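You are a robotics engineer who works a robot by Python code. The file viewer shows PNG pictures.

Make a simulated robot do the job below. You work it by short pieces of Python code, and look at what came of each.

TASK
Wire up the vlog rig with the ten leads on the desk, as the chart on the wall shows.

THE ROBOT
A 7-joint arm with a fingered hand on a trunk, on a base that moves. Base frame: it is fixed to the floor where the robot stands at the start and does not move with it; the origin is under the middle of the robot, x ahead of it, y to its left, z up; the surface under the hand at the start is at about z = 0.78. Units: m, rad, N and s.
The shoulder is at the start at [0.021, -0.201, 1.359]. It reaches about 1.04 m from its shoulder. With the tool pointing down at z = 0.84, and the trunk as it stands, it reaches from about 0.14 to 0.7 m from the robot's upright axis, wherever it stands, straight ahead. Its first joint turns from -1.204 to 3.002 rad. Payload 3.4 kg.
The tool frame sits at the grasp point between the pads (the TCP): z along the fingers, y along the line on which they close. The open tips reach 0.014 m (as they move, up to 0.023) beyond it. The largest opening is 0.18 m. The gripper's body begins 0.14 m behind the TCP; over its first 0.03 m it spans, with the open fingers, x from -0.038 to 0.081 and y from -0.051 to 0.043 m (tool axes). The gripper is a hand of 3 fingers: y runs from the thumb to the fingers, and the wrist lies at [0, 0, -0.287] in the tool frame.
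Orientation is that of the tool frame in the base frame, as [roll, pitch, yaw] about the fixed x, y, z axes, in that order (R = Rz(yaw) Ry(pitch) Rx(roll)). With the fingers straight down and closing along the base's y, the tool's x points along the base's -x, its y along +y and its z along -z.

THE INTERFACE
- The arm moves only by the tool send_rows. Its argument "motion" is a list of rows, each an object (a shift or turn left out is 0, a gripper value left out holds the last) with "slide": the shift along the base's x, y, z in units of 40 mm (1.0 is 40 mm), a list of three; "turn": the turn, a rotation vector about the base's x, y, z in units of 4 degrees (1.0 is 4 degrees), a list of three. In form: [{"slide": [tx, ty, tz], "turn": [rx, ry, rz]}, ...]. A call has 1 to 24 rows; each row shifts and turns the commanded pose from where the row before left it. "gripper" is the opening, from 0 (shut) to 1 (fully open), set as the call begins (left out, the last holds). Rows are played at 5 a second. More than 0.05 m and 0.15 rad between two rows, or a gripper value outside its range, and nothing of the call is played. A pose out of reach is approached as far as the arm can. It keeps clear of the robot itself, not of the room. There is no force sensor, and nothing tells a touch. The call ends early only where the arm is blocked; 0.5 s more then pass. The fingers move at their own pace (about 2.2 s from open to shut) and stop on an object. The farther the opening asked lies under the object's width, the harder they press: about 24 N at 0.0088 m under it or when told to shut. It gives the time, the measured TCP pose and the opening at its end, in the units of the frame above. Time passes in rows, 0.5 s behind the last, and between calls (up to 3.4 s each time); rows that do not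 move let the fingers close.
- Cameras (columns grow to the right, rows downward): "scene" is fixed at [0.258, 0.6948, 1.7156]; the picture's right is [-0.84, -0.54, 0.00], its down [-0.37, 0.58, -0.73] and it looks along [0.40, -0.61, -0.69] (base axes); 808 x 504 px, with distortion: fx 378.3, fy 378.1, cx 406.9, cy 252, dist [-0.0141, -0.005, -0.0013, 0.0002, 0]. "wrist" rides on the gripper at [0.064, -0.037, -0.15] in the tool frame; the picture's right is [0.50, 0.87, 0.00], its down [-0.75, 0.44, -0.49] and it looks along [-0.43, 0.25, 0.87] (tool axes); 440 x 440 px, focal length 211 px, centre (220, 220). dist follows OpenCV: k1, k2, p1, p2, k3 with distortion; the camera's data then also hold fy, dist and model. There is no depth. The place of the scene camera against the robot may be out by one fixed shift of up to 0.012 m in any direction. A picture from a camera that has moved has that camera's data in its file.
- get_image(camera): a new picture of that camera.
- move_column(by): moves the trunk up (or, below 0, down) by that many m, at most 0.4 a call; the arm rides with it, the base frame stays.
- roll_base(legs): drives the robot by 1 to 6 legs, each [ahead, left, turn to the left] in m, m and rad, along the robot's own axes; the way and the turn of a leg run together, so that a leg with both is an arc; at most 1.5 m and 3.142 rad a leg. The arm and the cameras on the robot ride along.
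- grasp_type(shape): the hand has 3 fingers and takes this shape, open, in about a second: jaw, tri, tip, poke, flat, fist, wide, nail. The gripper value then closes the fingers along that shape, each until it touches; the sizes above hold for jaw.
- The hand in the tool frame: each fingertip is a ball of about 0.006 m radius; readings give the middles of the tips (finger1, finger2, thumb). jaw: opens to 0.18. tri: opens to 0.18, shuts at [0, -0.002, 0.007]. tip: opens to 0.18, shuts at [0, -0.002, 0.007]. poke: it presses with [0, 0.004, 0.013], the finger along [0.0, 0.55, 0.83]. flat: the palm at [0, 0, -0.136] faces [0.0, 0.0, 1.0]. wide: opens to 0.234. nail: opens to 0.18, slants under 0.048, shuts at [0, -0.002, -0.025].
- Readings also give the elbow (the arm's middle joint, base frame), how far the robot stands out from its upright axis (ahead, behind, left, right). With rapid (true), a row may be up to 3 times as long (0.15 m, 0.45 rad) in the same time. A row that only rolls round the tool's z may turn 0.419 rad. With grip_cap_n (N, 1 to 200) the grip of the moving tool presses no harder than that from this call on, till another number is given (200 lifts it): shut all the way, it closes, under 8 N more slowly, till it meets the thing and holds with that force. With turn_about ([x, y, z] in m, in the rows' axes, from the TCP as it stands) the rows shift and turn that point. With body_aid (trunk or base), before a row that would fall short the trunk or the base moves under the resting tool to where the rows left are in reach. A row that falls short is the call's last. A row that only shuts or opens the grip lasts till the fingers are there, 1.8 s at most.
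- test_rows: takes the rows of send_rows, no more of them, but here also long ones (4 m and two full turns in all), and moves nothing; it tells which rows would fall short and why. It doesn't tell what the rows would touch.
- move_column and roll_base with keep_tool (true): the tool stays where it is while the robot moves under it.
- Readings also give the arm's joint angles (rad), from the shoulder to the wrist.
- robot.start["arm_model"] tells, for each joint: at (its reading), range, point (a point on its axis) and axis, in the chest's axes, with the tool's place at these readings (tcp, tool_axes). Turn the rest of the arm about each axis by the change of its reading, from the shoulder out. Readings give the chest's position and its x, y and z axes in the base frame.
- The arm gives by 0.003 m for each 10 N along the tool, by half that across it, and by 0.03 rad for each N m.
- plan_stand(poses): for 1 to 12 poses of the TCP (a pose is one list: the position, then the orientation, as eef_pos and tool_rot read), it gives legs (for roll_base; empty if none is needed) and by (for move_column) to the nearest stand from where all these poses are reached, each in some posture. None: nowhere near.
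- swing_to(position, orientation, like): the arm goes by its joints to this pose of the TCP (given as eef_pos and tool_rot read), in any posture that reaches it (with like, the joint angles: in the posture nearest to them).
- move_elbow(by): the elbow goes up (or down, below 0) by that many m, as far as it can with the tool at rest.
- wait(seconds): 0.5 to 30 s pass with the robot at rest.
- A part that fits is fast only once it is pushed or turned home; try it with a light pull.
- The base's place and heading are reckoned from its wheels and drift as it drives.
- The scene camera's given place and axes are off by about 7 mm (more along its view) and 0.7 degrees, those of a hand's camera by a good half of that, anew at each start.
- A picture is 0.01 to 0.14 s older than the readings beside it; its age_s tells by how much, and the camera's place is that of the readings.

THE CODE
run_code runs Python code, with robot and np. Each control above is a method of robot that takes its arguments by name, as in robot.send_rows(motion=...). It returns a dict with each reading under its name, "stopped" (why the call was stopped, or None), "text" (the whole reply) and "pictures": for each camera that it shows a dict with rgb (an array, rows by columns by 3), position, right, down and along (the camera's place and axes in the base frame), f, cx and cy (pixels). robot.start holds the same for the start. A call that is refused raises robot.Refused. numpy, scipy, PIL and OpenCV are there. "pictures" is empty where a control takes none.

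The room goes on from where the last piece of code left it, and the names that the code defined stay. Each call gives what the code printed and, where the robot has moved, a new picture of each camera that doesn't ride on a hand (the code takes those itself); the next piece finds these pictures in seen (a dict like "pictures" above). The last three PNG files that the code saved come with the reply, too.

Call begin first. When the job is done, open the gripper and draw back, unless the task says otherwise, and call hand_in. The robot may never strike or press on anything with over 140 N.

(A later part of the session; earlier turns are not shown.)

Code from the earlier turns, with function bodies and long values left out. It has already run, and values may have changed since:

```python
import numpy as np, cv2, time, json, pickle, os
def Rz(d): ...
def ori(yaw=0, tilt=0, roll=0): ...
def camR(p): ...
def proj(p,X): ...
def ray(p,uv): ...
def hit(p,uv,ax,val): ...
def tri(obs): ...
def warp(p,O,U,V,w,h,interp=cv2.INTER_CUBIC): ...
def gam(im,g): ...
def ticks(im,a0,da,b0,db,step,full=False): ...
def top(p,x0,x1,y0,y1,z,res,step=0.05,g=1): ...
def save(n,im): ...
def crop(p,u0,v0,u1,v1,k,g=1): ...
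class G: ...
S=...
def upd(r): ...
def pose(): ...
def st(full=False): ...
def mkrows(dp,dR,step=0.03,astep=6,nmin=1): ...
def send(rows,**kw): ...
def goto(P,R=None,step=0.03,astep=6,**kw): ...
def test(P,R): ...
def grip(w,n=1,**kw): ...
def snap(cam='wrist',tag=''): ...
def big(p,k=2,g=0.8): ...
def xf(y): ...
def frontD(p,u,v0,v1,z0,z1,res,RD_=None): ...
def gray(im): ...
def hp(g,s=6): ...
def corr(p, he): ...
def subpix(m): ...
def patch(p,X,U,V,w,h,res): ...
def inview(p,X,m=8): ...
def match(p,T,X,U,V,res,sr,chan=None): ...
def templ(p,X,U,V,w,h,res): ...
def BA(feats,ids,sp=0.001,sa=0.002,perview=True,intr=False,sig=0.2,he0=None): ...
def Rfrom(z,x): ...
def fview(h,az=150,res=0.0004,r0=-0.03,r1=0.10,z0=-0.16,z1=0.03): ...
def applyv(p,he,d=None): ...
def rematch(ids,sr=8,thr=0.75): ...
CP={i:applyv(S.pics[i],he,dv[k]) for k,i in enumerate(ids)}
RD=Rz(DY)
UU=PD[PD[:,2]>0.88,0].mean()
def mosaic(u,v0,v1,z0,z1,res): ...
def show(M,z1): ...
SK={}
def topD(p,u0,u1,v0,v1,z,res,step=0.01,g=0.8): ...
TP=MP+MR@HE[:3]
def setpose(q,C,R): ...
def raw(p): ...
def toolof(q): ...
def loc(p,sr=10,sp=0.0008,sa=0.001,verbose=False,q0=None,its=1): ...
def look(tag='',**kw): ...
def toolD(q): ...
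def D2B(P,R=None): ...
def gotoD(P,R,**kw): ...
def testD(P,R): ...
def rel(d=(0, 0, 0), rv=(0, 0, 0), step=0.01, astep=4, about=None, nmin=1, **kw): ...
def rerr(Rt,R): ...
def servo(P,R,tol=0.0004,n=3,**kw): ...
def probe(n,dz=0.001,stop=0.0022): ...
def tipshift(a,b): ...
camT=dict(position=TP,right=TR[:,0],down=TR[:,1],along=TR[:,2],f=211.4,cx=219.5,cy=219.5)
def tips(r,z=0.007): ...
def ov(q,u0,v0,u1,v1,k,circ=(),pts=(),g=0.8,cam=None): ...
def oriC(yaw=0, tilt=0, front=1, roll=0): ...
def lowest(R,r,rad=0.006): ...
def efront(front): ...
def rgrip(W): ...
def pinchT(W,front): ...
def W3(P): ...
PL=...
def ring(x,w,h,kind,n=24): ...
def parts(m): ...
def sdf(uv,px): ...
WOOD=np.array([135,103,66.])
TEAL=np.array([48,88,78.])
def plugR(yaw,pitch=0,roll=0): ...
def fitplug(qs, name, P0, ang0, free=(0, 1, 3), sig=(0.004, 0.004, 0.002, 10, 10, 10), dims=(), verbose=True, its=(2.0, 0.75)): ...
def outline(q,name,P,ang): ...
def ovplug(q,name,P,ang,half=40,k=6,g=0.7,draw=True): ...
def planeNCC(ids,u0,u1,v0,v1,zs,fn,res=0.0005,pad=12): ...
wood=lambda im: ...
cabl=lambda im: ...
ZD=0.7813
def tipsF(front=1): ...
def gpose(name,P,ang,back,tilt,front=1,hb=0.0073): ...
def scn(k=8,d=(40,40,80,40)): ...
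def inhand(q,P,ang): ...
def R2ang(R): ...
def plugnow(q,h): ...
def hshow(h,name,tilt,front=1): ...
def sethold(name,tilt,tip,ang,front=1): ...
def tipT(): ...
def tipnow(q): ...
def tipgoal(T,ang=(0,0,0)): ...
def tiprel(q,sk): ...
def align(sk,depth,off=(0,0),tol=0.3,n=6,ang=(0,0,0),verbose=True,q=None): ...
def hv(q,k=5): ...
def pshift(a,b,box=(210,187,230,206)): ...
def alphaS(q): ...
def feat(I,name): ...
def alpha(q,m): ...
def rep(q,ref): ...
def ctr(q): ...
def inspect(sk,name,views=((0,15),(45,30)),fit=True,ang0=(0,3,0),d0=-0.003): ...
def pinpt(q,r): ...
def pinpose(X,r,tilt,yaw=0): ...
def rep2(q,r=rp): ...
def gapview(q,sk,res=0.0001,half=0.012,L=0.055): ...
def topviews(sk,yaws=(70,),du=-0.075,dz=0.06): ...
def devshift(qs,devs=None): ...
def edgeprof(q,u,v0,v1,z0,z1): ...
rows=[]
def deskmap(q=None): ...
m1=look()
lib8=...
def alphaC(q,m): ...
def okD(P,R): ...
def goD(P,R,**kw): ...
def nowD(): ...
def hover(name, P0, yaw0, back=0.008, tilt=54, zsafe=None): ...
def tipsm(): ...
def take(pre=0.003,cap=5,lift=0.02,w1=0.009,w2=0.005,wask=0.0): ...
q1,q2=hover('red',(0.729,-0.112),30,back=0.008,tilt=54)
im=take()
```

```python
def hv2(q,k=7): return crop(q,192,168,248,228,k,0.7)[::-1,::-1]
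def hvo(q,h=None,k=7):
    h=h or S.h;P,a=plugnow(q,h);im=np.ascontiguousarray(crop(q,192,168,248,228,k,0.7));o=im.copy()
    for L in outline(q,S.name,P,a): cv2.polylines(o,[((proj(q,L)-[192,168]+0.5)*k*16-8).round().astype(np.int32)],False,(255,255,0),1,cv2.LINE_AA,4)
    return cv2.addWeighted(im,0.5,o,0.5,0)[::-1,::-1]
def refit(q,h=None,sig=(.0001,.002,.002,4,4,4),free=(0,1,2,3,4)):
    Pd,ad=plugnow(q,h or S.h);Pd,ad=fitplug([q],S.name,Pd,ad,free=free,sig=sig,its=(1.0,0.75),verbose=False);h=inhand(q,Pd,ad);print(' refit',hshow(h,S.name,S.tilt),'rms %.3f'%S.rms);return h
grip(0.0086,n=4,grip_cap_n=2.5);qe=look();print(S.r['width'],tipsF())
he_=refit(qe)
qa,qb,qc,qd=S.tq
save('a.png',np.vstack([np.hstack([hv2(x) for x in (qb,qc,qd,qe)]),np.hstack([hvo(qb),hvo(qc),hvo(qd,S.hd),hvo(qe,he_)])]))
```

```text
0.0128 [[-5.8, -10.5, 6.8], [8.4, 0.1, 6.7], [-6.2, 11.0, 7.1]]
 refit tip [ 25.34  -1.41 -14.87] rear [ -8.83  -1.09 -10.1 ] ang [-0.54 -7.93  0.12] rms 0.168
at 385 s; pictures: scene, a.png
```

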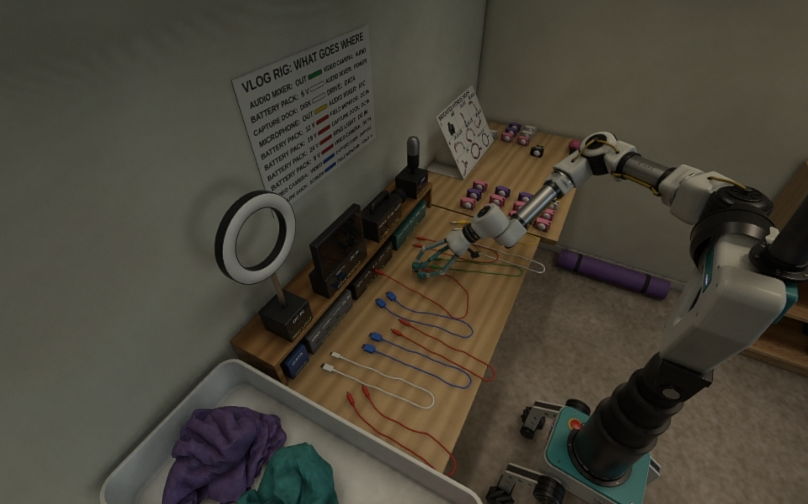

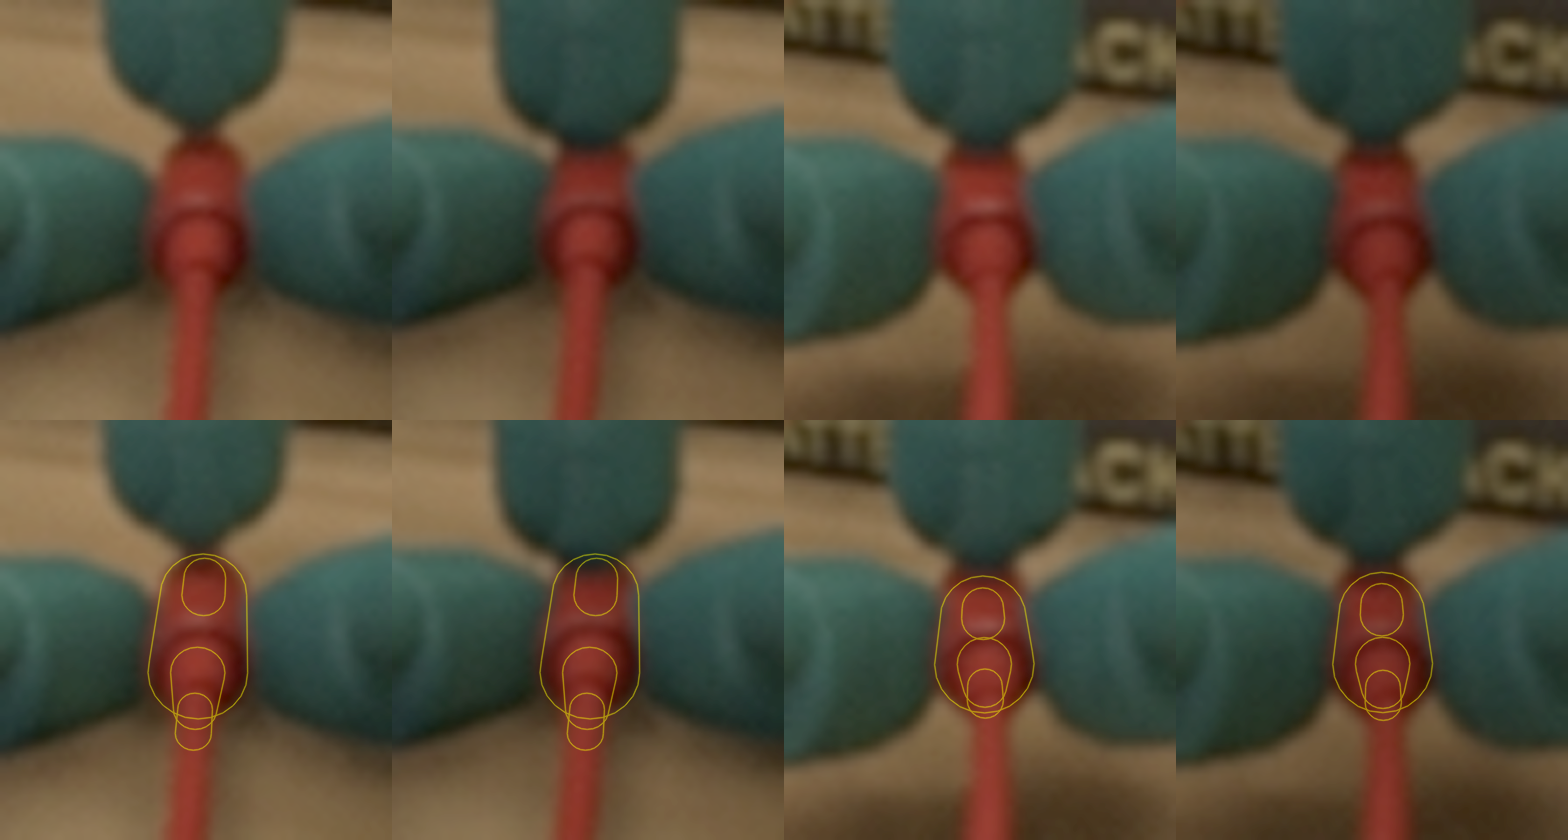

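```python
lib9=r'''
def rearbox(q,h):
    P,a=plugnow(q,h);m=PL[S.name];X=(ring(-m['L'],m['W'],m['H'],m['kind'])@plugR(*a).T+P)@RD.T;uv=proj(q,X)
    lo=uv.min(0);hi=uv.max(0);return int(round(lo[0]+1)),int(round(lo[1]+1)),int(round(hi[0])),int(round(hi[1]+3.5))
def shiftA(qr,q,box,sr=9):
    u0,v0,u1,v1=box;f=lambda x:np.log(gray(x['rgb'])+10)+(0.01*feat(x['rgb'],S.name)[0] if S.name[:3]!='usb' else 0)
    r=subpix(cv2.matchTemplate(f(q)[v0-sr:v1+sr,u0-sr:u1+sr].astype(np.float32),f(qr)[v0:v1,u0:u1].astype(np.float32),cv2.TM_CCOEFF_NORMED))
    return np.array([np.nan]*3) if r is None else np.array([r[0]-sr,r[1]-sr,r[2]])
def track(q,yawfit=True,verbose=True):
    qr,hr=S.ref;s=shiftA(qr,q,rearbox(qr,hr));m=PL[S.name]
    if np.isnan(s[0]): print(' track lost');return None
    rear=hr[0]-hr[1][:,0]*m['L'];uv=proj(camT,rear)+s[:2];d=ray(camT,uv);ax=hr[1][:,0]
    new=TP+d*((rear-TP)@ax)/(d@ax);h=(hr[0]+new-rear,hr[1])
    if yawfit:
        P,a=plugnow(q,h);P,a=fitplug([q],S.name,P,a,free=(0,1,3),sig=(.0001,.0015,.002,3,3,3),its=(1.0,0.75),verbose=False);h=inhand(q,P,a)
    if verbose: print(' track',s.round(2),hshow(h,S.name,S.tilt))
    return h
def carry(sk,standoff=0.03,zs=None,step=0.012):
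    Pg,Rg=tipgoal(SK[sk]+[-standoff,0,0]);assert okD(Pg,Rg)
    P,R=nowD();mid=Pg.copy();mid[0]=min(max(P[0],Pg[0]-0.04),Pg[0])
    if zs: gotoD([P[0],P[1],zs],R,step=step);gotoD([mid[0],mid[1],max(zs,mid[2])],Rg,step=step,astep=3)
    else: gotoD(mid,Rg,step=step,astep=3)
    gotoD(Pg,Rg,step=step)
'''
open('lib9.py','w').write(lib9);exec(lib9)
S.ref=(qb,S.h)
for x in (qb,qc,qd,qe): track(x)
grip(0.0086,n=3,grip_cap_n=4.5);q=look();S.h=track(q)
sk='cam.DC';carry(sk);q=look();h=track(q);st(1)
save('a.png',np.hstack([cv2.resize(big(q,1,0.7)[::-1,::-1],(630,630))[:630],cv2.resize(hvo(q,h),(588,630))]))
```

```text
track [-0.04 -0.    1.  ] tip [ 25.55  -1.41 -11.11] rear [ -8.92  -0.09 -11.09] ang [-2.18 -0.03  0.12]
 track [0.06 0.65 0.98] tip [ 25.3   -1.91 -10.57] rear [ -9.17  -0.43 -10.56] ang [-2.47 -0.03  0.12]
 track [-0.79  0.32  0.84] tip [ 25.85  -1.2  -10.84] rear [ -8.64  -0.58 -10.83] ang [-1.02 -0.03  0.12]
 track [-1.3   0.18  0.84] tip [ 25.81  -1.53 -10.95] rear [ -8.68  -1.18 -10.94] ang [-0.57 -0.03  0.12]
 track [-0.75  0.32  0.85] tip [ 25.43  -2.17 -10.84] rear [ -9.04  -0.71 -10.82] ang [-2.42 -0.03  0.12]
 track [-0.79 -1.86  0.93] tip [ 25.5   -2.89 -12.65] rear [ -8.94  -0.73 -12.63] ang [-3.59 -0.03  0.12]
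t 390.4 pos [0.8041, -0.0936, 0.9425] rot [2.666, 0.674, 2.59] w 0.0107 jaw
 tips [[0.0103, 0.0062, 0.0068], [-0.0045, 0.0028, 0.0058], [-0.0003, -0.0116, 0.0065]] 
 q [1.73, 0.586, -2.042, 1.71, 0.7, -0.85, 0.424] elbow [0.3721, -0.3941, 1.2398] trunk [-0.324, 0.218] base [-0.0029, 0.0006, -0.003] chest [0.0204, -0.0041, 1.2192]
at 390 s; pictures: scene, a.png
```

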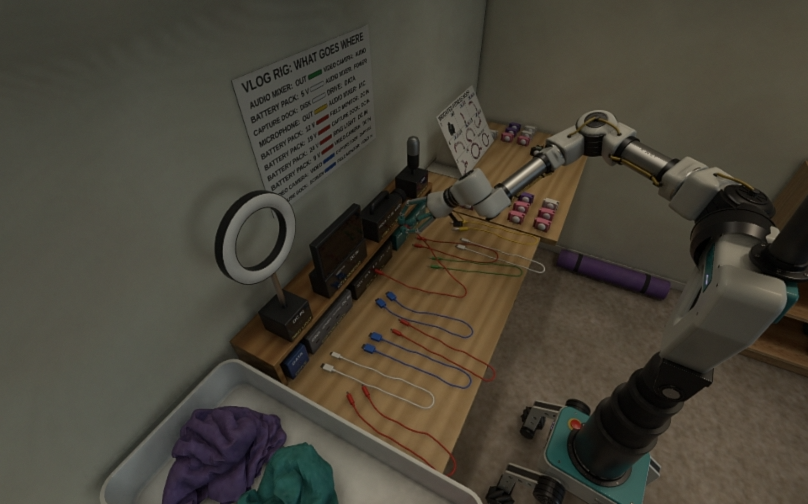

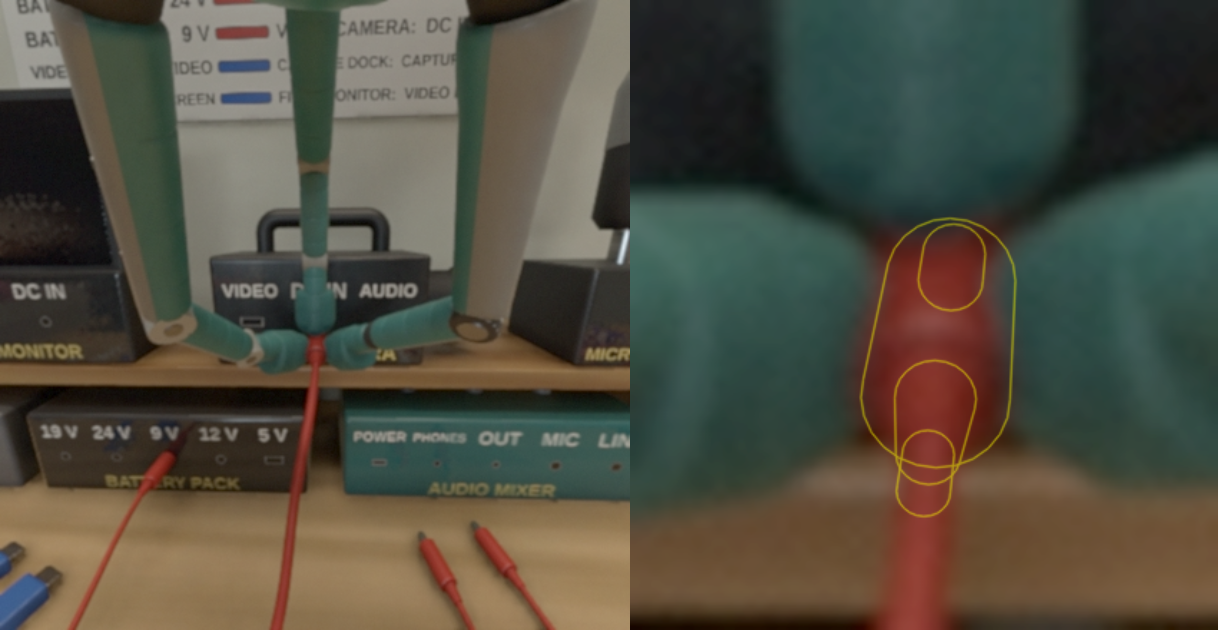

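```python
q0=q
grip(0.0086,n=2,grip_cap_n=2.5);q1=look();track(q1);print(S.r['width'],tipsF())
rel([0,0,0.012]);q2=look();h=track(q2);print(S.r['width'],tipsF())
refit(q2,h)
save('a.png',np.hstack([hv2(qe),hv2(q0),hv2(q1),hv2(q2)]));save('b.png',scn(10,(30,30,50,30)))
```

```text
track [-0.74 -1.86  0.94] tip [ 25.5   -2.84 -12.65] rear [ -8.93  -0.67 -12.63] ang [-3.6  -0.03  0.12]
0.0107 [[-5.8, -10.5, 6.8], [5.3, -0.2, 5.8], [-5.5, 10.2, 6.5]]
 track [-0.84 -2.2   0.95] tip [ 25.55  -2.77 -12.93] rear [ -8.89  -0.77 -12.91] ang [-3.33 -0.03  0.12]
0.0106 [[-5.8, -10.5, 6.8], [5.3, -0.2, 5.8], [-5.5, 10.2, 6.5]]
 refit tip [ 25.5   -2.49 -15.18] rear [ -8.7   -0.93 -10.95] ang [-2.62 -7.05  0.12] rms 0.151
at 392 s; pictures: scene, a.png, b.png
```

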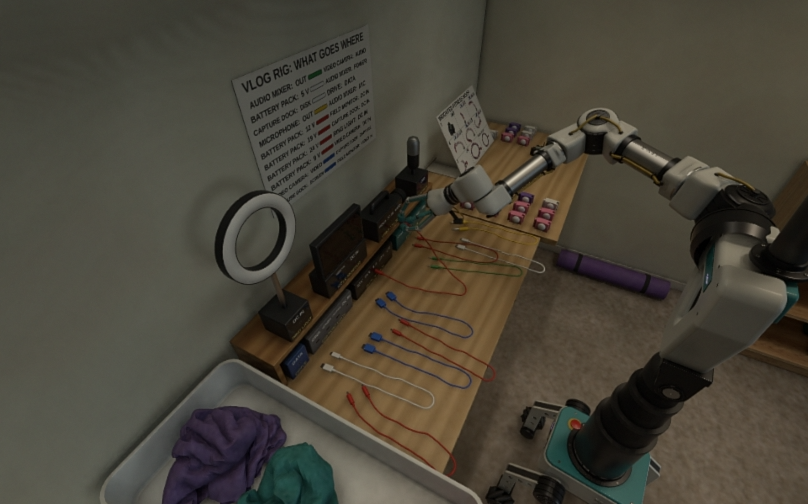

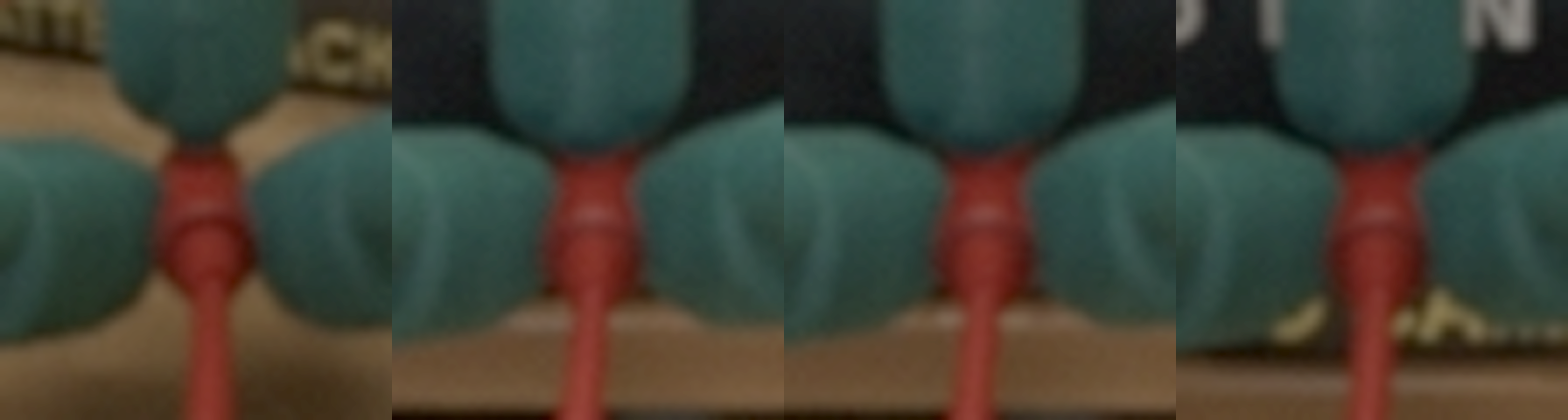

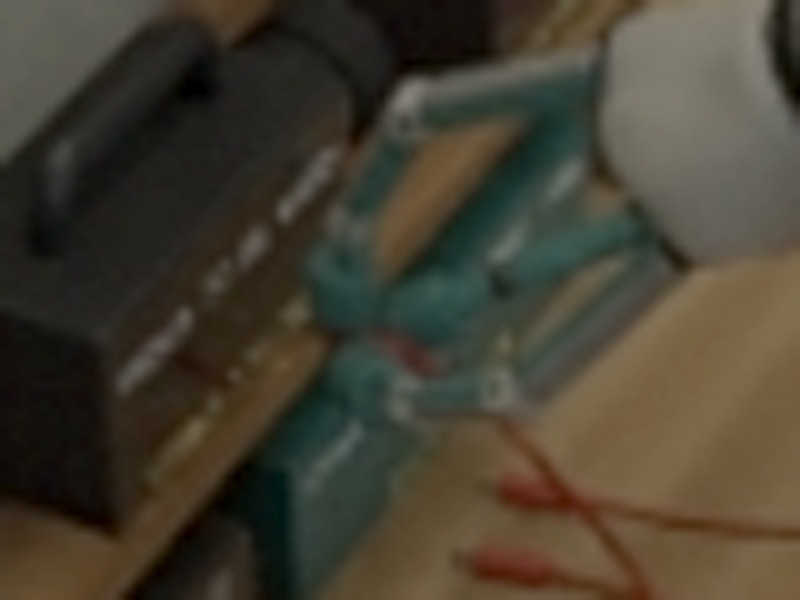

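```python
ims=[]
for v in (0.333,0.247,-0.09,-0.2455,-0.359,-0.454):
    M=mosaic(UU,v-0.015,v+0.015,0.955,0.995,0.0001);ims.append(ticks(gam(M,0.5),v+0.015,-0.0001,0.995,-0.0001,0.005))
save('a.png',np.hstack(ims))
save('b.png',np.hstack([topD(CP[i],0.83,0.94,-0.27,-0.07,0.981,0.0003,0.02,0.45) for i in (22,20)]))
```

```text
at 392 s; pictures: a.png, b.png
```

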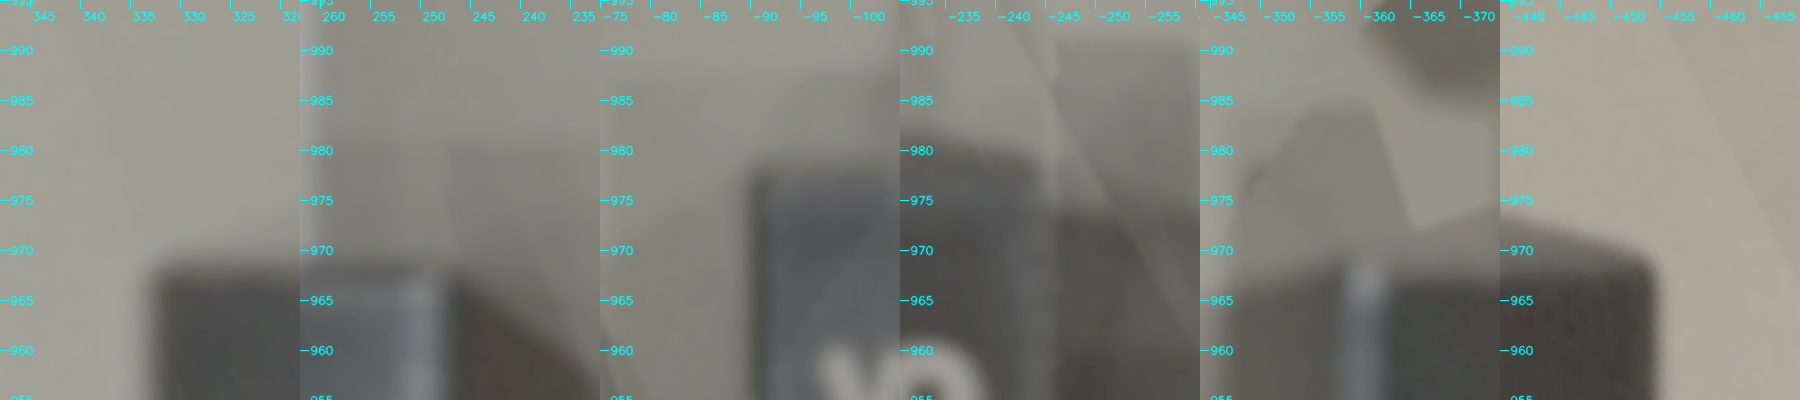

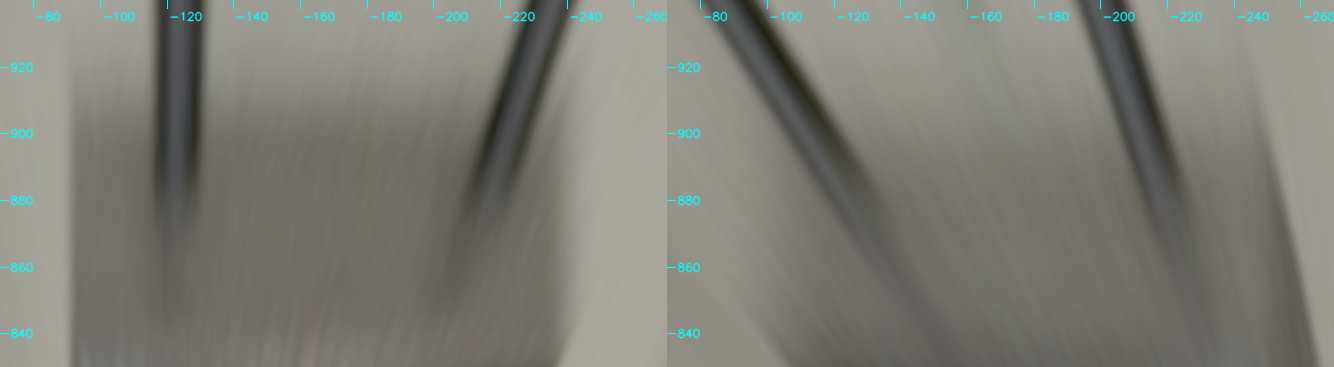

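```python
CORN={'camR':([UU,-0.246,0.9785],45),'camL':([UU,-0.0895,0.9785],-45),'micL':([UU,-0.359,0.968],-45),'micR':([UU,-0.4545,0.968],45),'ringR':([UU,0.247,0.968],45),'ringL':([UU,0.333,0.968],-45)}
S.h=track(q2);S.h=(S.h[0],oriC(0,S.tilt,1).T@plugR(-2.5));
def cornerpose(c,xa=0.0005,dz=0):
    A,yaw=CORN[c];m=PL[S.name];R=oriC(yaw,S.tilt,1)
    pin=pinchT(m['W'],1);s=(pin-S.h[0])@S.h[1][:,0];pa=S.h[0]+s*S.h[1][:,0]   # plug axis point at the pinch
    X=np.array(A)+Rz(yaw)@[xa,0,0]+[0,0,m['H']/2+dz]
    return X-R@pa,R
Pg,Rg=cornerpose('camR');print(Pg);assert okD(Pg,Rg)
P,R=nowD()
gotoD([P[0]-0.01,P[1]-0.03,Pg[2]+0.012],oriC(15,S.tilt,1),step=0.012,astep=3)
gotoD(Pg+Rz(45)@[-0.03,0,0.012],Rg,step=0.012,astep=3);q=look(verbose=True);track(q,False);st(1)
save('a.png',np.hstack([cv2.resize(big(q,1,0.6)[::-1,::-1],(630,630))[:630],cv2.resize(hv2(q),(588,630))]))
```

```text
track [-0.84 -2.2   0.95] tip [ 25.55  -2.77 -12.93] rear [ -8.89  -0.77 -12.91] ang [-3.33 -0.03  0.12]
[ 0.8453 -0.2448  0.9969]
loc n 11 rms 0.10 dx [-0.8545  0.7378 -0.7068  0.37    0.0596  0.4984] sd [0.1763 0.1671 0.1849]
 track [-0.21 -4.24  0.94] tip [ 25.54  -1.5  -14.63] rear [ -8.94  -0.23 -14.61] ang [-2.11 -0.03  0.12]
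t 397.0 pos [0.8454, -0.1869, 1.0087] rot [2.668, 0.669, -2.956] w 0.0118 jaw
 tips [[0.0103, 0.0062, 0.0068], [-0.0064, 0.0046, 0.0059], [-0.0003, -0.0116, 0.0065]] 
 q [1.717, 0.684, -1.712, 1.171, 2.059, -0.808, -1.611] elbow [0.3534, -0.4182, 1.25] trunk [-0.324, 0.218] base [-0.0029, 0.0006, -0.003] chest [0.0192, -0.0055, 1.2248]
at 397 s; pictures: scene, a.png
```

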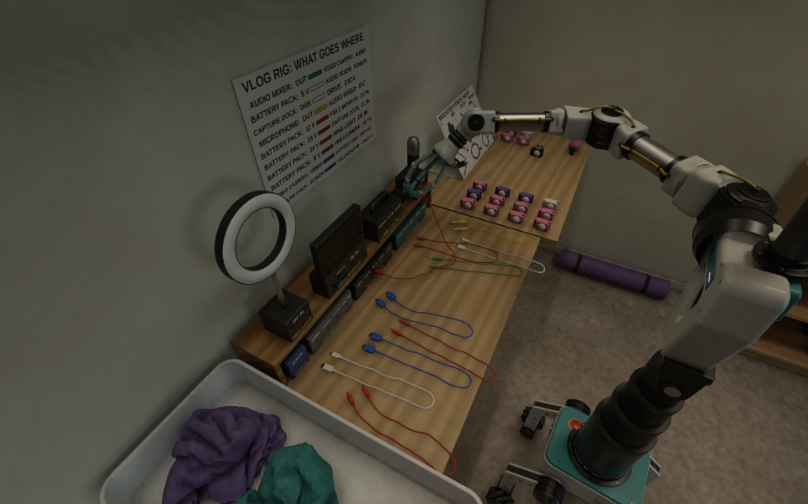

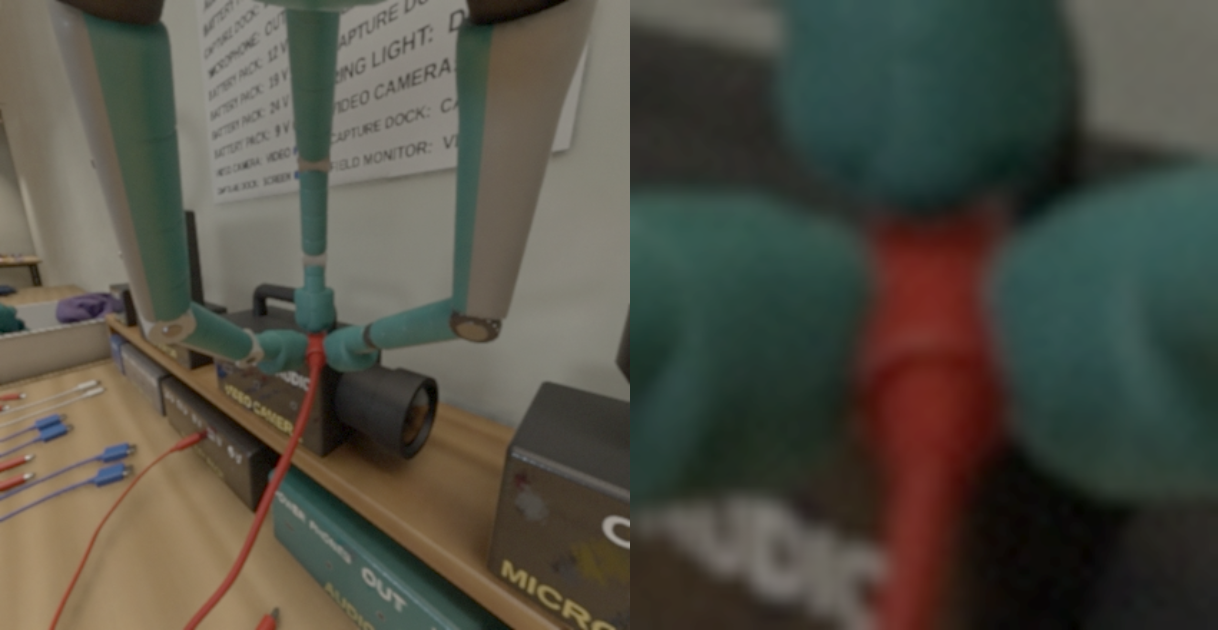

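```python
q=servo(Pg+[0,0,0.006],Rg,n=2,tol=0.0006);seq=[q]
for k in range(9):
    e=toolD(q)[0]-Pg
    rel([-e[0]*0.5,-e[1]*0.5,-0.0016]);q=look();seq.append(q);print(((toolD(q)[0]-Pg)*1000).round(1),'cmd %.1f'%(6-1.6*(k+1)),shiftA(S.ref[0],q,rearbox(*S.ref),12).round(2),S.r['width'],tipsF(),q['n'])
save('a.png',np.vstack([np.hstack([hv2(x,5) for x in r]) for r in (seq[:5],seq[5:])]))
```

```text
[-0.3 -1.   4. ] cmd 4.4 [-0.17 -9.32  0.91] 0.0118 [[-5.8, -10.5, 6.8], [7.8, -0.8, 5.9], [-5.5, 10.2, 6.5]] 8
[ 0.6 -0.3  2.5] cmd 2.8 [-0.23 -4.12  0.92] 0.0119 [[-5.8, -10.5, 6.8], [7.8, -0.8, 5.9], [-5.5, 10.2, 6.5]] 8
[0.5 0.2 2. ] cmd 1.2 [-0.19 -3.4   0.93] 0.0119 [[-4.8, -9.5, 7.2], [7.8, -0.8, 5.9], [-5.5, 10.2, 6.5]] 9
[0.2 0.2 1.4] cmd -0.4 [-0.27 -2.34  0.92] 0.0121 [[-4.8, -9.5, 7.2], [7.9, 0.1, 5.7], [-5.5, 10.2, 6.5]] 8
[0.3 0.2 0.8] cmd -2.0 [ 0.01 -1.39  0.92] 0.0124 [[-5.7, -10.2, 6.0], [7.9, 0.1, 5.7], [-5.5, 10.2, 6.5]] 7
[ 0.4 -0.1  0.5] cmd -3.6 [ 0.24 -0.39  0.91] 0.0125 [[-5.7, -10.2, 6.0], [7.9, 0.1, 5.7], [-6.0, 9.7, 6.1]] 8
[ 0.4 -0.  -0. ] cmd -5.2 [0.39 0.54 0.92] 0.0125 [[-5.0, -10.6, 6.9], [7.9, 0.1, 5.7], [-6.0, 9.7, 6.1]] 8
[ 0.3  0.1 -1.4] cmd -6.8 [0.65 2.89 0.92] 0.013 [[-2.9, -10.3, 5.8], [10.0, -0.2, 6.0], [-6.1, 9.9, 6.9]] 10
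[-0.2 -0.5 -1.7] cmd -8.4 [0.61 3.81 0.91] 0.0131 [[-2.9, -10.3, 5.8], [10.0, -0.2, 6.0], [-6.1, 9.9, 6.9]] 7
at 403 s; pictures: scene, a.png
```

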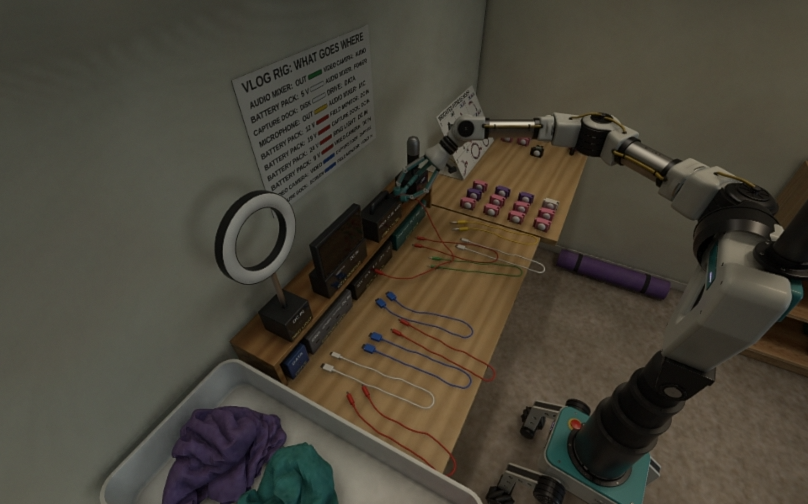

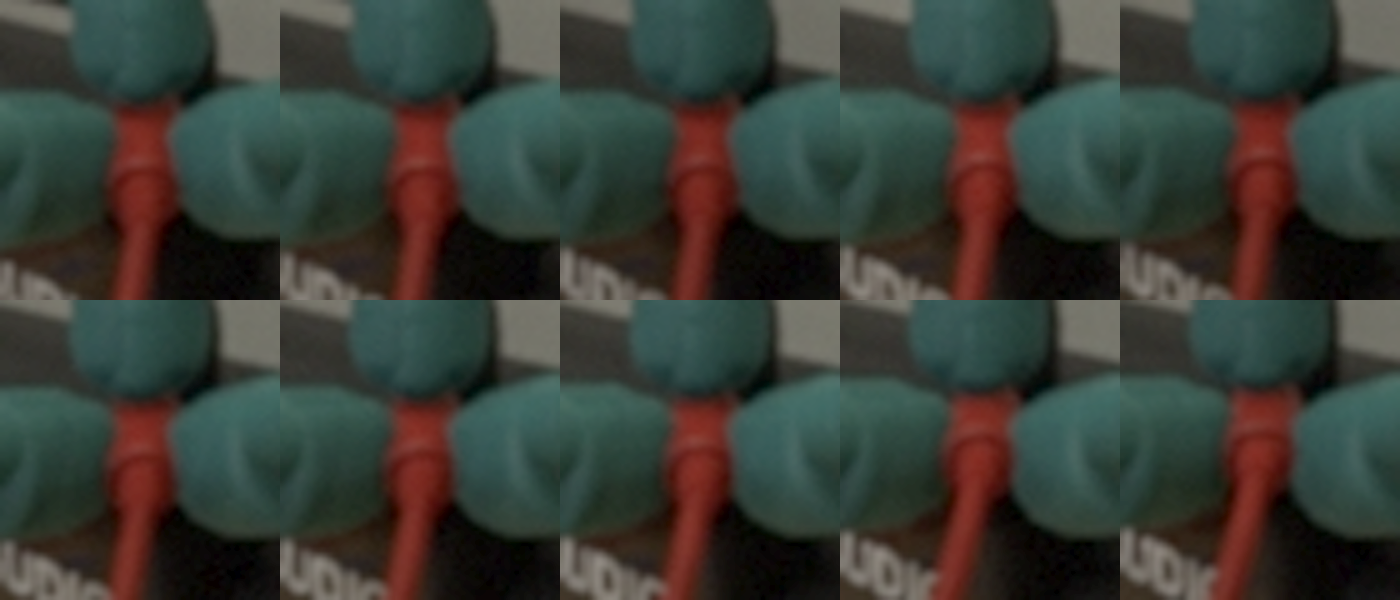

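```python
def rp(q): print(((toolD(q)[0]-Pg)*1000).round(1),shiftA(S.ref[0],q,rearbox(*S.ref),14).round(2),S.r['width'],tipsF(),q['n'])
s0=q
rel([0,0,0.002]);grip(0.0155,n=2,grip_cap_n=5);s1=look();rp(s1)
grip(0.0,n=4,grip_cap_n=5);s2=look();rp(s2)
save('a.png',np.hstack([hv2(x,7) for x in (s0,s1,s2)]))
```

```text
[-1.5 -0.9 -4.1] [0.22 7.72 0.91] 0.016 [[-3.1, -10.8, 5.9], [12.5, -0.7, 6.0], [-7.1, 11.1, 6.6]] 9
[-0.7  0.3 -4.9] [1.   8.51 0.9 ] 0.015 [[-3.1, -10.8, 5.9], [13.0, 0.1, 6.2], [-5.8, 10.2, 5.9]] 8
at 405 s; pictures: scene, a.png
```

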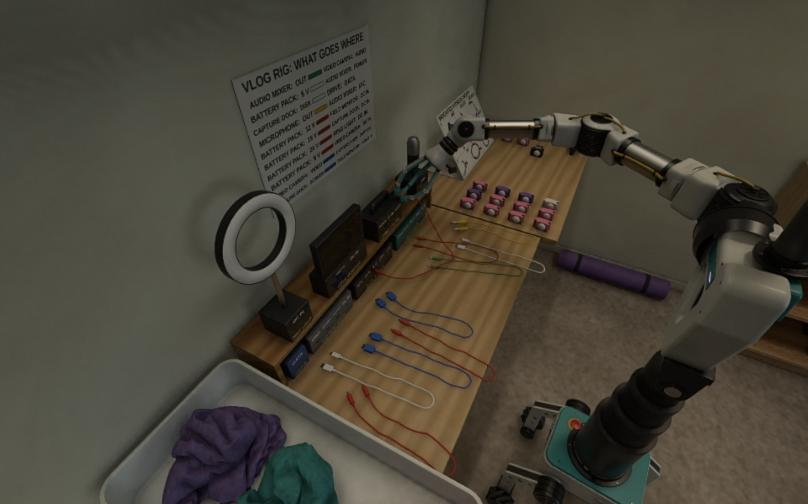

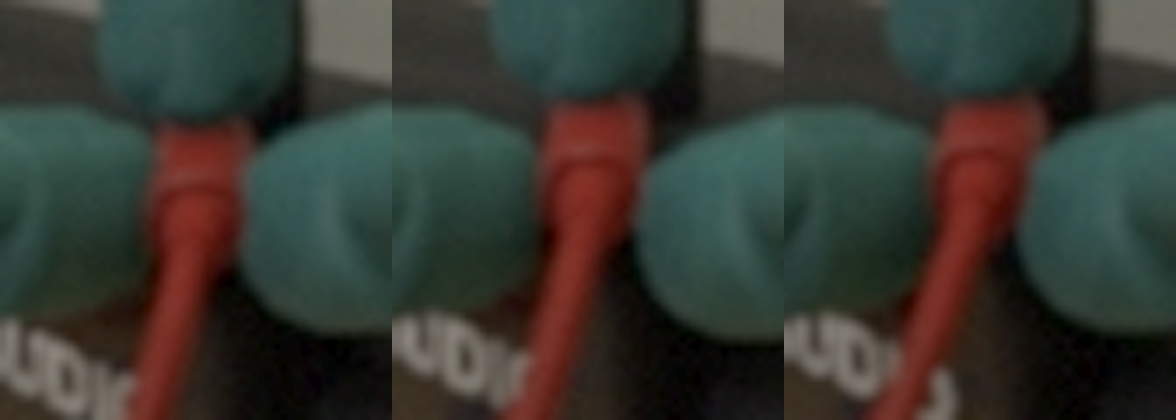

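```python
rel([-0.002,0,0]);s3=look();rp(s3)
grip(0.0165,n=2,grip_cap_n=5);s4=look();rp(s4)
grip(0.0,n=4,grip_cap_n=5);s5=look();rp(s5)
save('a.png',np.hstack([hv2(x,7) for x in (s2,s3,s4,s5)]))
```

```text
[-2.1  0.2 -4.6] [0.99 7.89 0.9 ] 0.0144 [[-3.5, -10.2, 6.2], [13.0, 0.1, 6.2], [-5.8, 10.2, 5.9]] 9
[-2.7  0.3 -5.8] [nan nan nan] 0.0168 [[-4.1, -10.8, 6.3], [14.3, 0.6, 5.9], [-7.5, 11.0, 6.9]] 7
[-2.5  0.2 -5.5] [-2.1  11.3   0.93] 0.0151 [[-4.7, -8.8, 5.7], [14.6, 0.7, 7.0], [-7.5, 11.0, 6.9]] 8
at 408 s; pictures: scene, a.png
```

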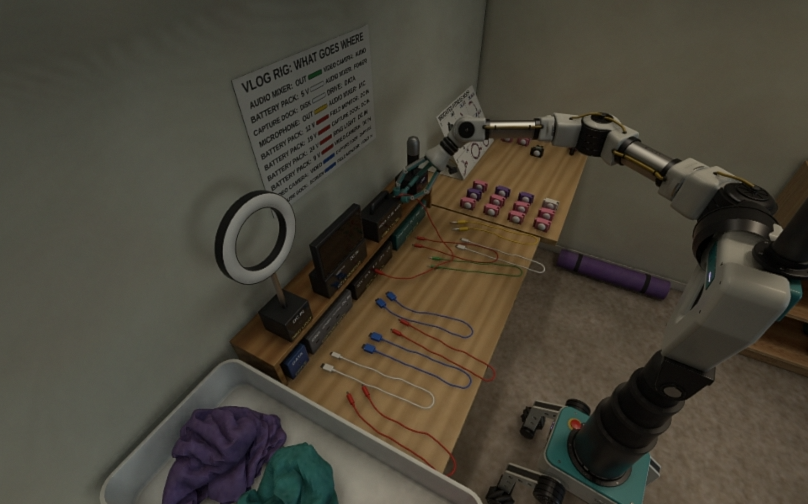

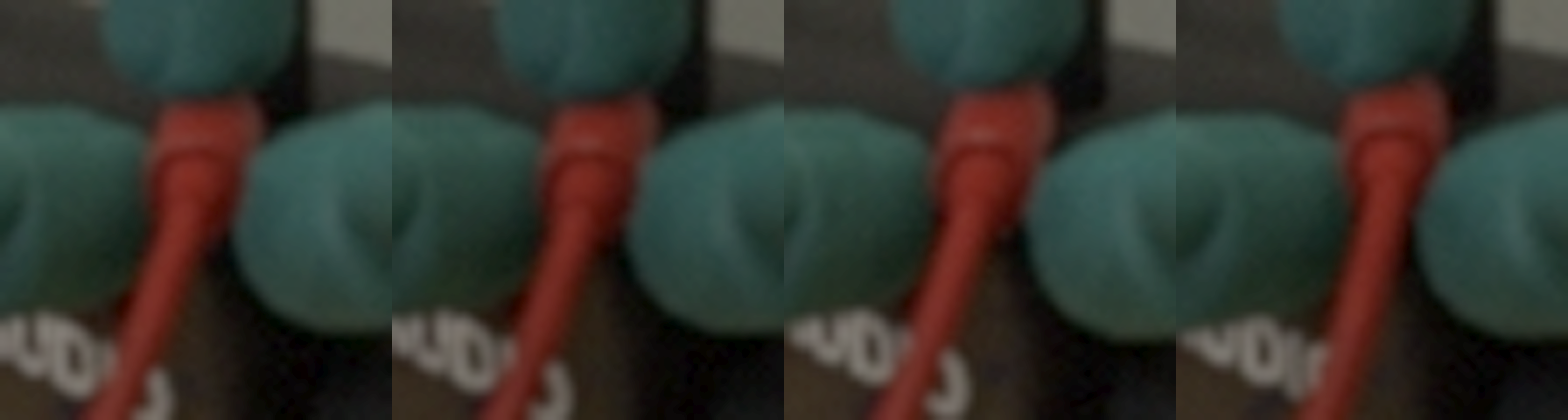

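```python
rel([-0.001,0,0.012],step=0.004);t1=look();rp(t1)
rel(Rz(45)@[-0.04,0,0.005],step=0.01);t2=look();rp(t2)
grip(0.0,n=3,grip_cap_n=12);t3=look();rp(t3)
grip(0.0,n=3,grip_cap_n=24);t4=look();rp(t4)
save('a.png',np.hstack([hv2(x,7) for x in (t1,t2,t3,t4)]));save('b.png',scn(10,(30,30,50,30)))
```

```text
[-4.   0.2  4.3] [1.01 3.3  0.83] 0.0142 [[-4.7, -8.9, 7.1], [13.2, -0.8, 7.4], [-7.5, 11.0, 6.9]] 10
[-33.8 -27.9  10. ] [0.22 6.27 0.8 ] 0.0136 [[-4.7, -8.9, 7.1], [13.2, -0.8, 7.4], [-7.5, 11.0, 6.9]] 9
[-33.6 -27.5   9.6] [-0.27  9.55  0.78] 0.0152 [[-4.7, -7.2, 5.4], [11.5, 0.3, 6.3], [-6.7, 10.1, 6.2]] 11
[-33.4 -27.3   9.3] [1.09 9.28 0.7 ] 0.0146 [[-4.7, -7.2, 5.4], [10.5, -0.8, 6.8], [-5.2, 9.8, 6.3]] 11
at 412 s; pictures: scene, a.png, b.png
```

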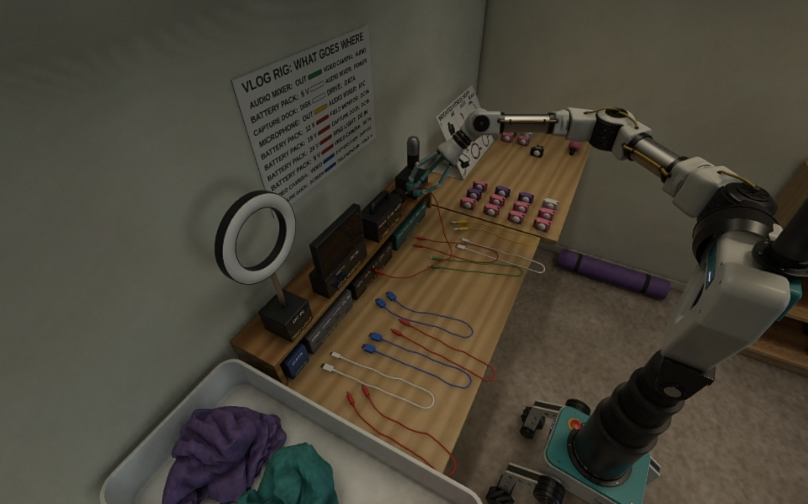

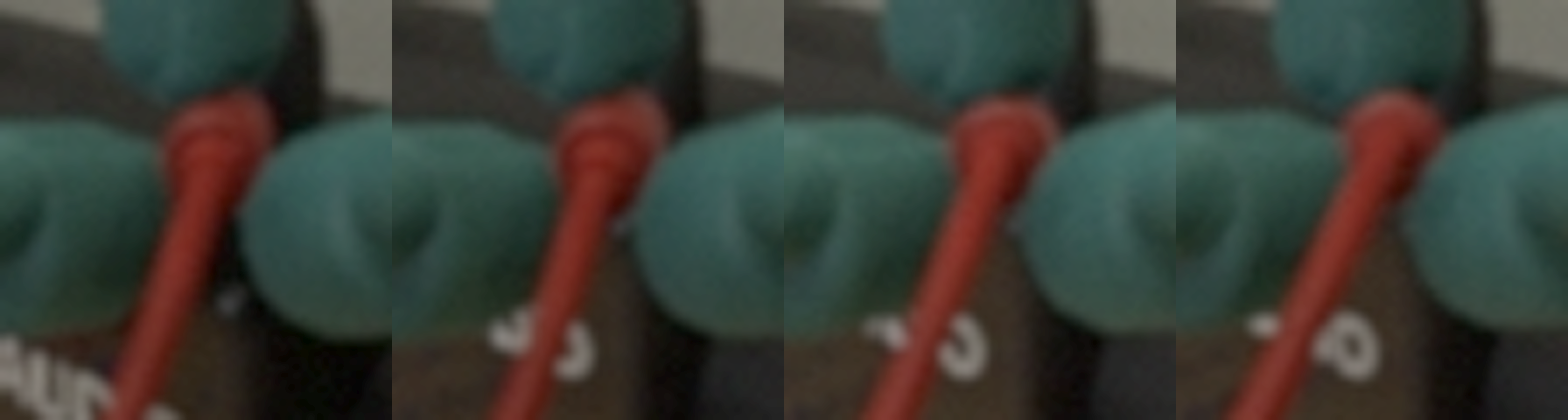

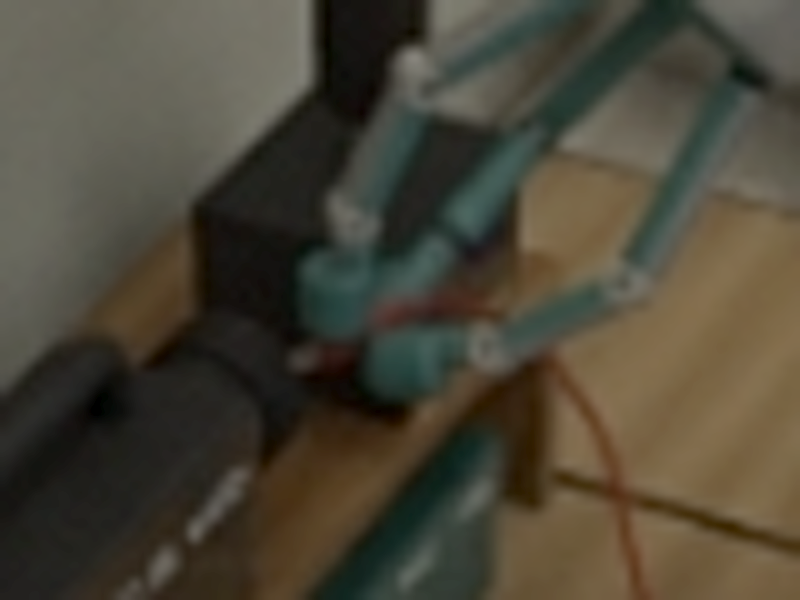

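```python
def avg(n=6,**kw):
    q=look(**kw);A=q['rgb'].astype(np.float32)
    for k in range(n-1): A+=robot.get_image(camera='wrist')['pictures']['wrist']['rgb']
    q['rgb']=(A/n+0.5).astype(np.uint8);q['rgbf']=A/n;return q
goD([0.77,-0.2,1.02],oriC(0,66,1),step=0.012,astep=3);q=avg();print(S.r['width'],tipsF(),np.abs(q['rgbf']-S.pics[-1]['rgb']).mean())
def zoom(q,c=(219.5,203),half=20,k=22,g=0.6):
    A=q.get('rgbf',q['rgb'].astype(np.float32));u0,v0=int(c[0]-half),int(c[1]-half)
    im=cv2.resize(A[v0:v0+2*half,u0:u0+2*half],None,fx=k,fy=k,interpolation=cv2.INTER_LANCZOS4)
    return gam(im.clip(0,255),g),(u0,v0,k)
im,z=zoom(q);Y=cv2.cvtColor(im,cv2.COLOR_RGB2GRAY).astype(float);Y=((Y-np.percentile(Y,1))/(np.percentile(Y,85)-np.percentile(Y,1))*255).clip(0,255).astype(np.uint8)
save('a.png',np.hstack([im,np.dstack([Y]*3)])[::-1,::-1]);save('b.png',scn(10,(30,30,50,30)))
```

```text
0.0147 [[-2.4, -4.8, 5.4], [11.0, 0.5, 6.3], [-5.4, 9.8, 4.5]] 7.3343863
at 416 s; pictures: scene, a.png, b.png
```

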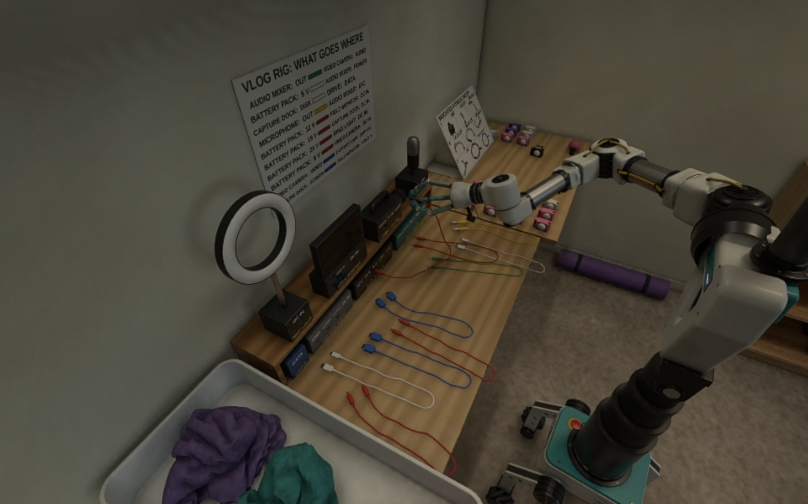

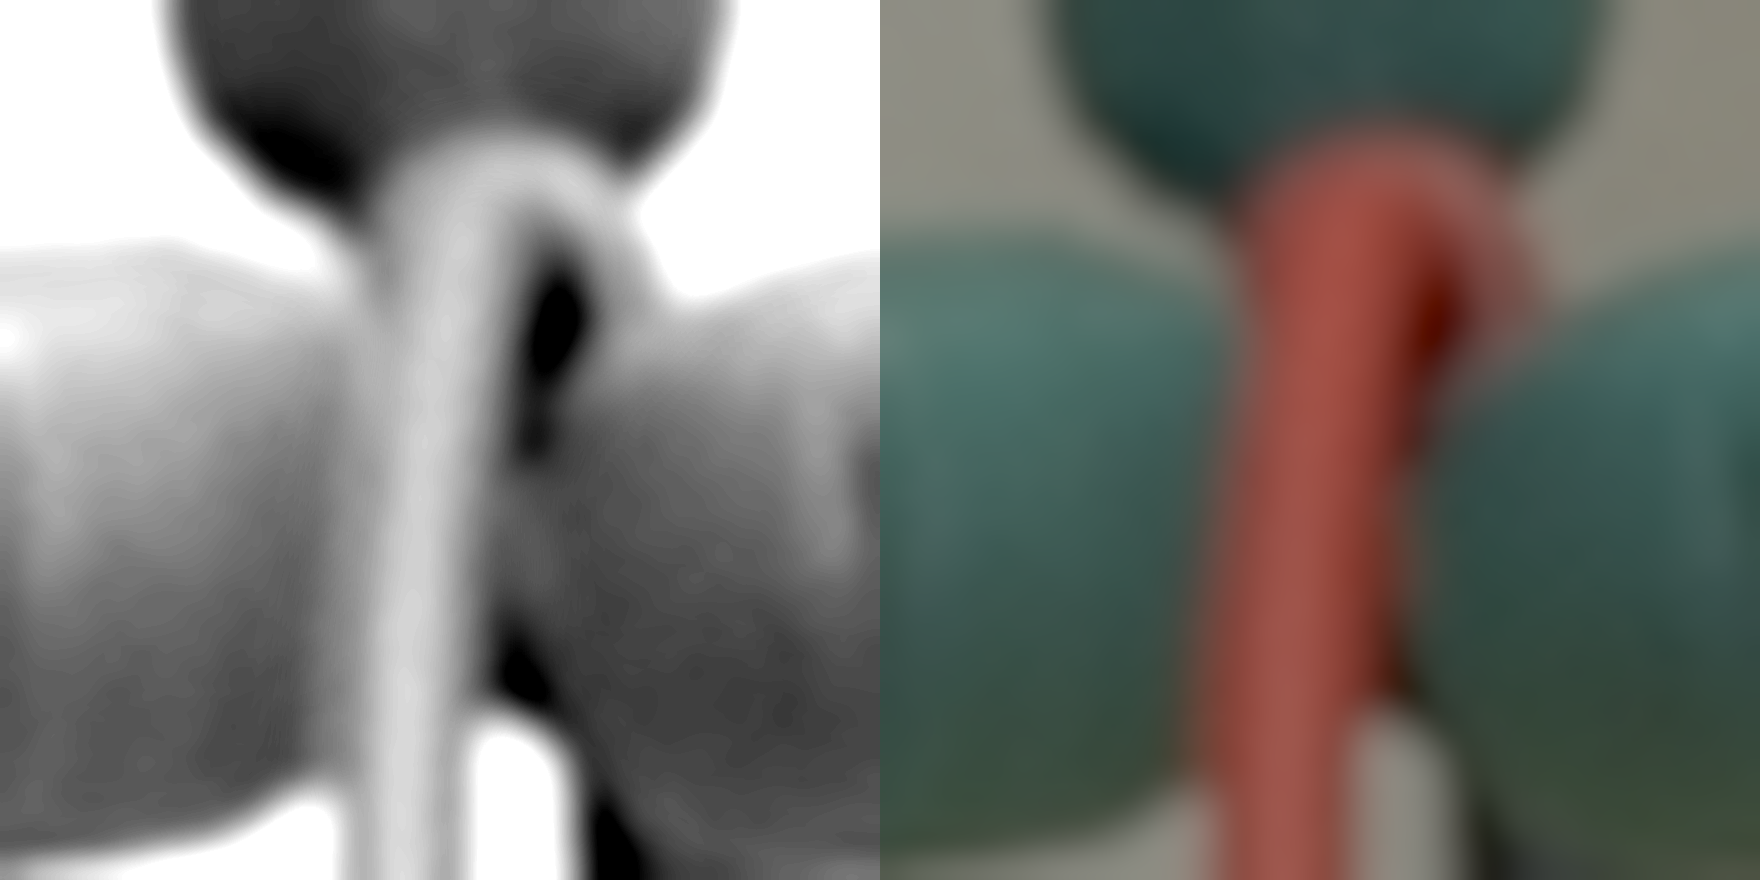

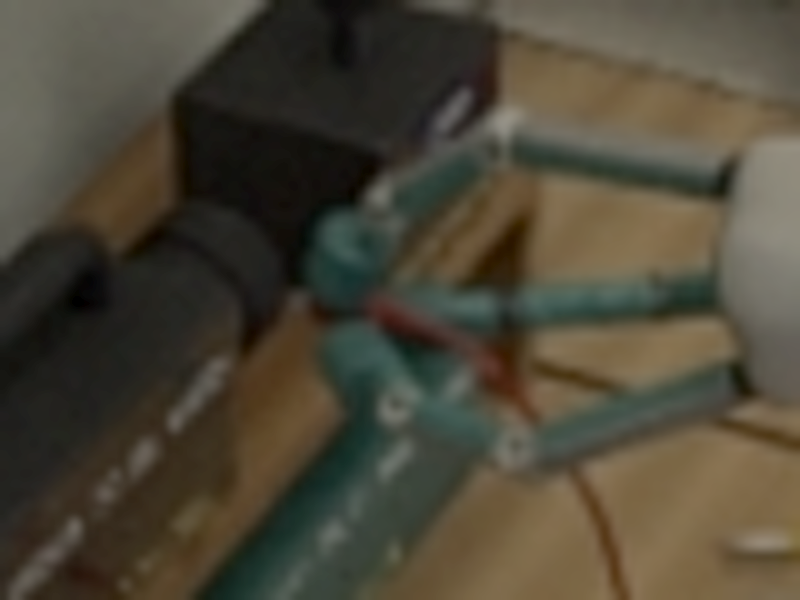

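```python
grip(0.0,n=2,grip_cap_n=8)
goD([0.735,-0.135,0.93],oriC(0,55,1),step=0.015,astep=3)
goD([0.715,-0.118,ZD+0.04],oriC(0,48,1),step=0.015,astep=3);q=look();print(tipsF(),toolD(q)[0])
q=servo([0.715,-0.118,ZD+0.024],oriC(0,48,1),n=1);t1=q
grip(0.028,n=3,grip_cap_n=5);t2=look();rel([-0.005,0,0.03])
goD([0.70,-0.118,ZD+0.09],oriC(0,30,1));t3=look()
save('a.png',np.hstack([hv(t1,5),hv(t2,5),cv2.resize(big(t3,1,0.7)[::-1,::-1],(475,475))]))
```

```text
[[-4.2, -6.2, 6.2], [12.2, 0.3, 6.1], [-6.1, 10.0, 5.7]] [ 0.7136 -0.1172  0.8228]
at 427 s; pictures: scene, a.png
```

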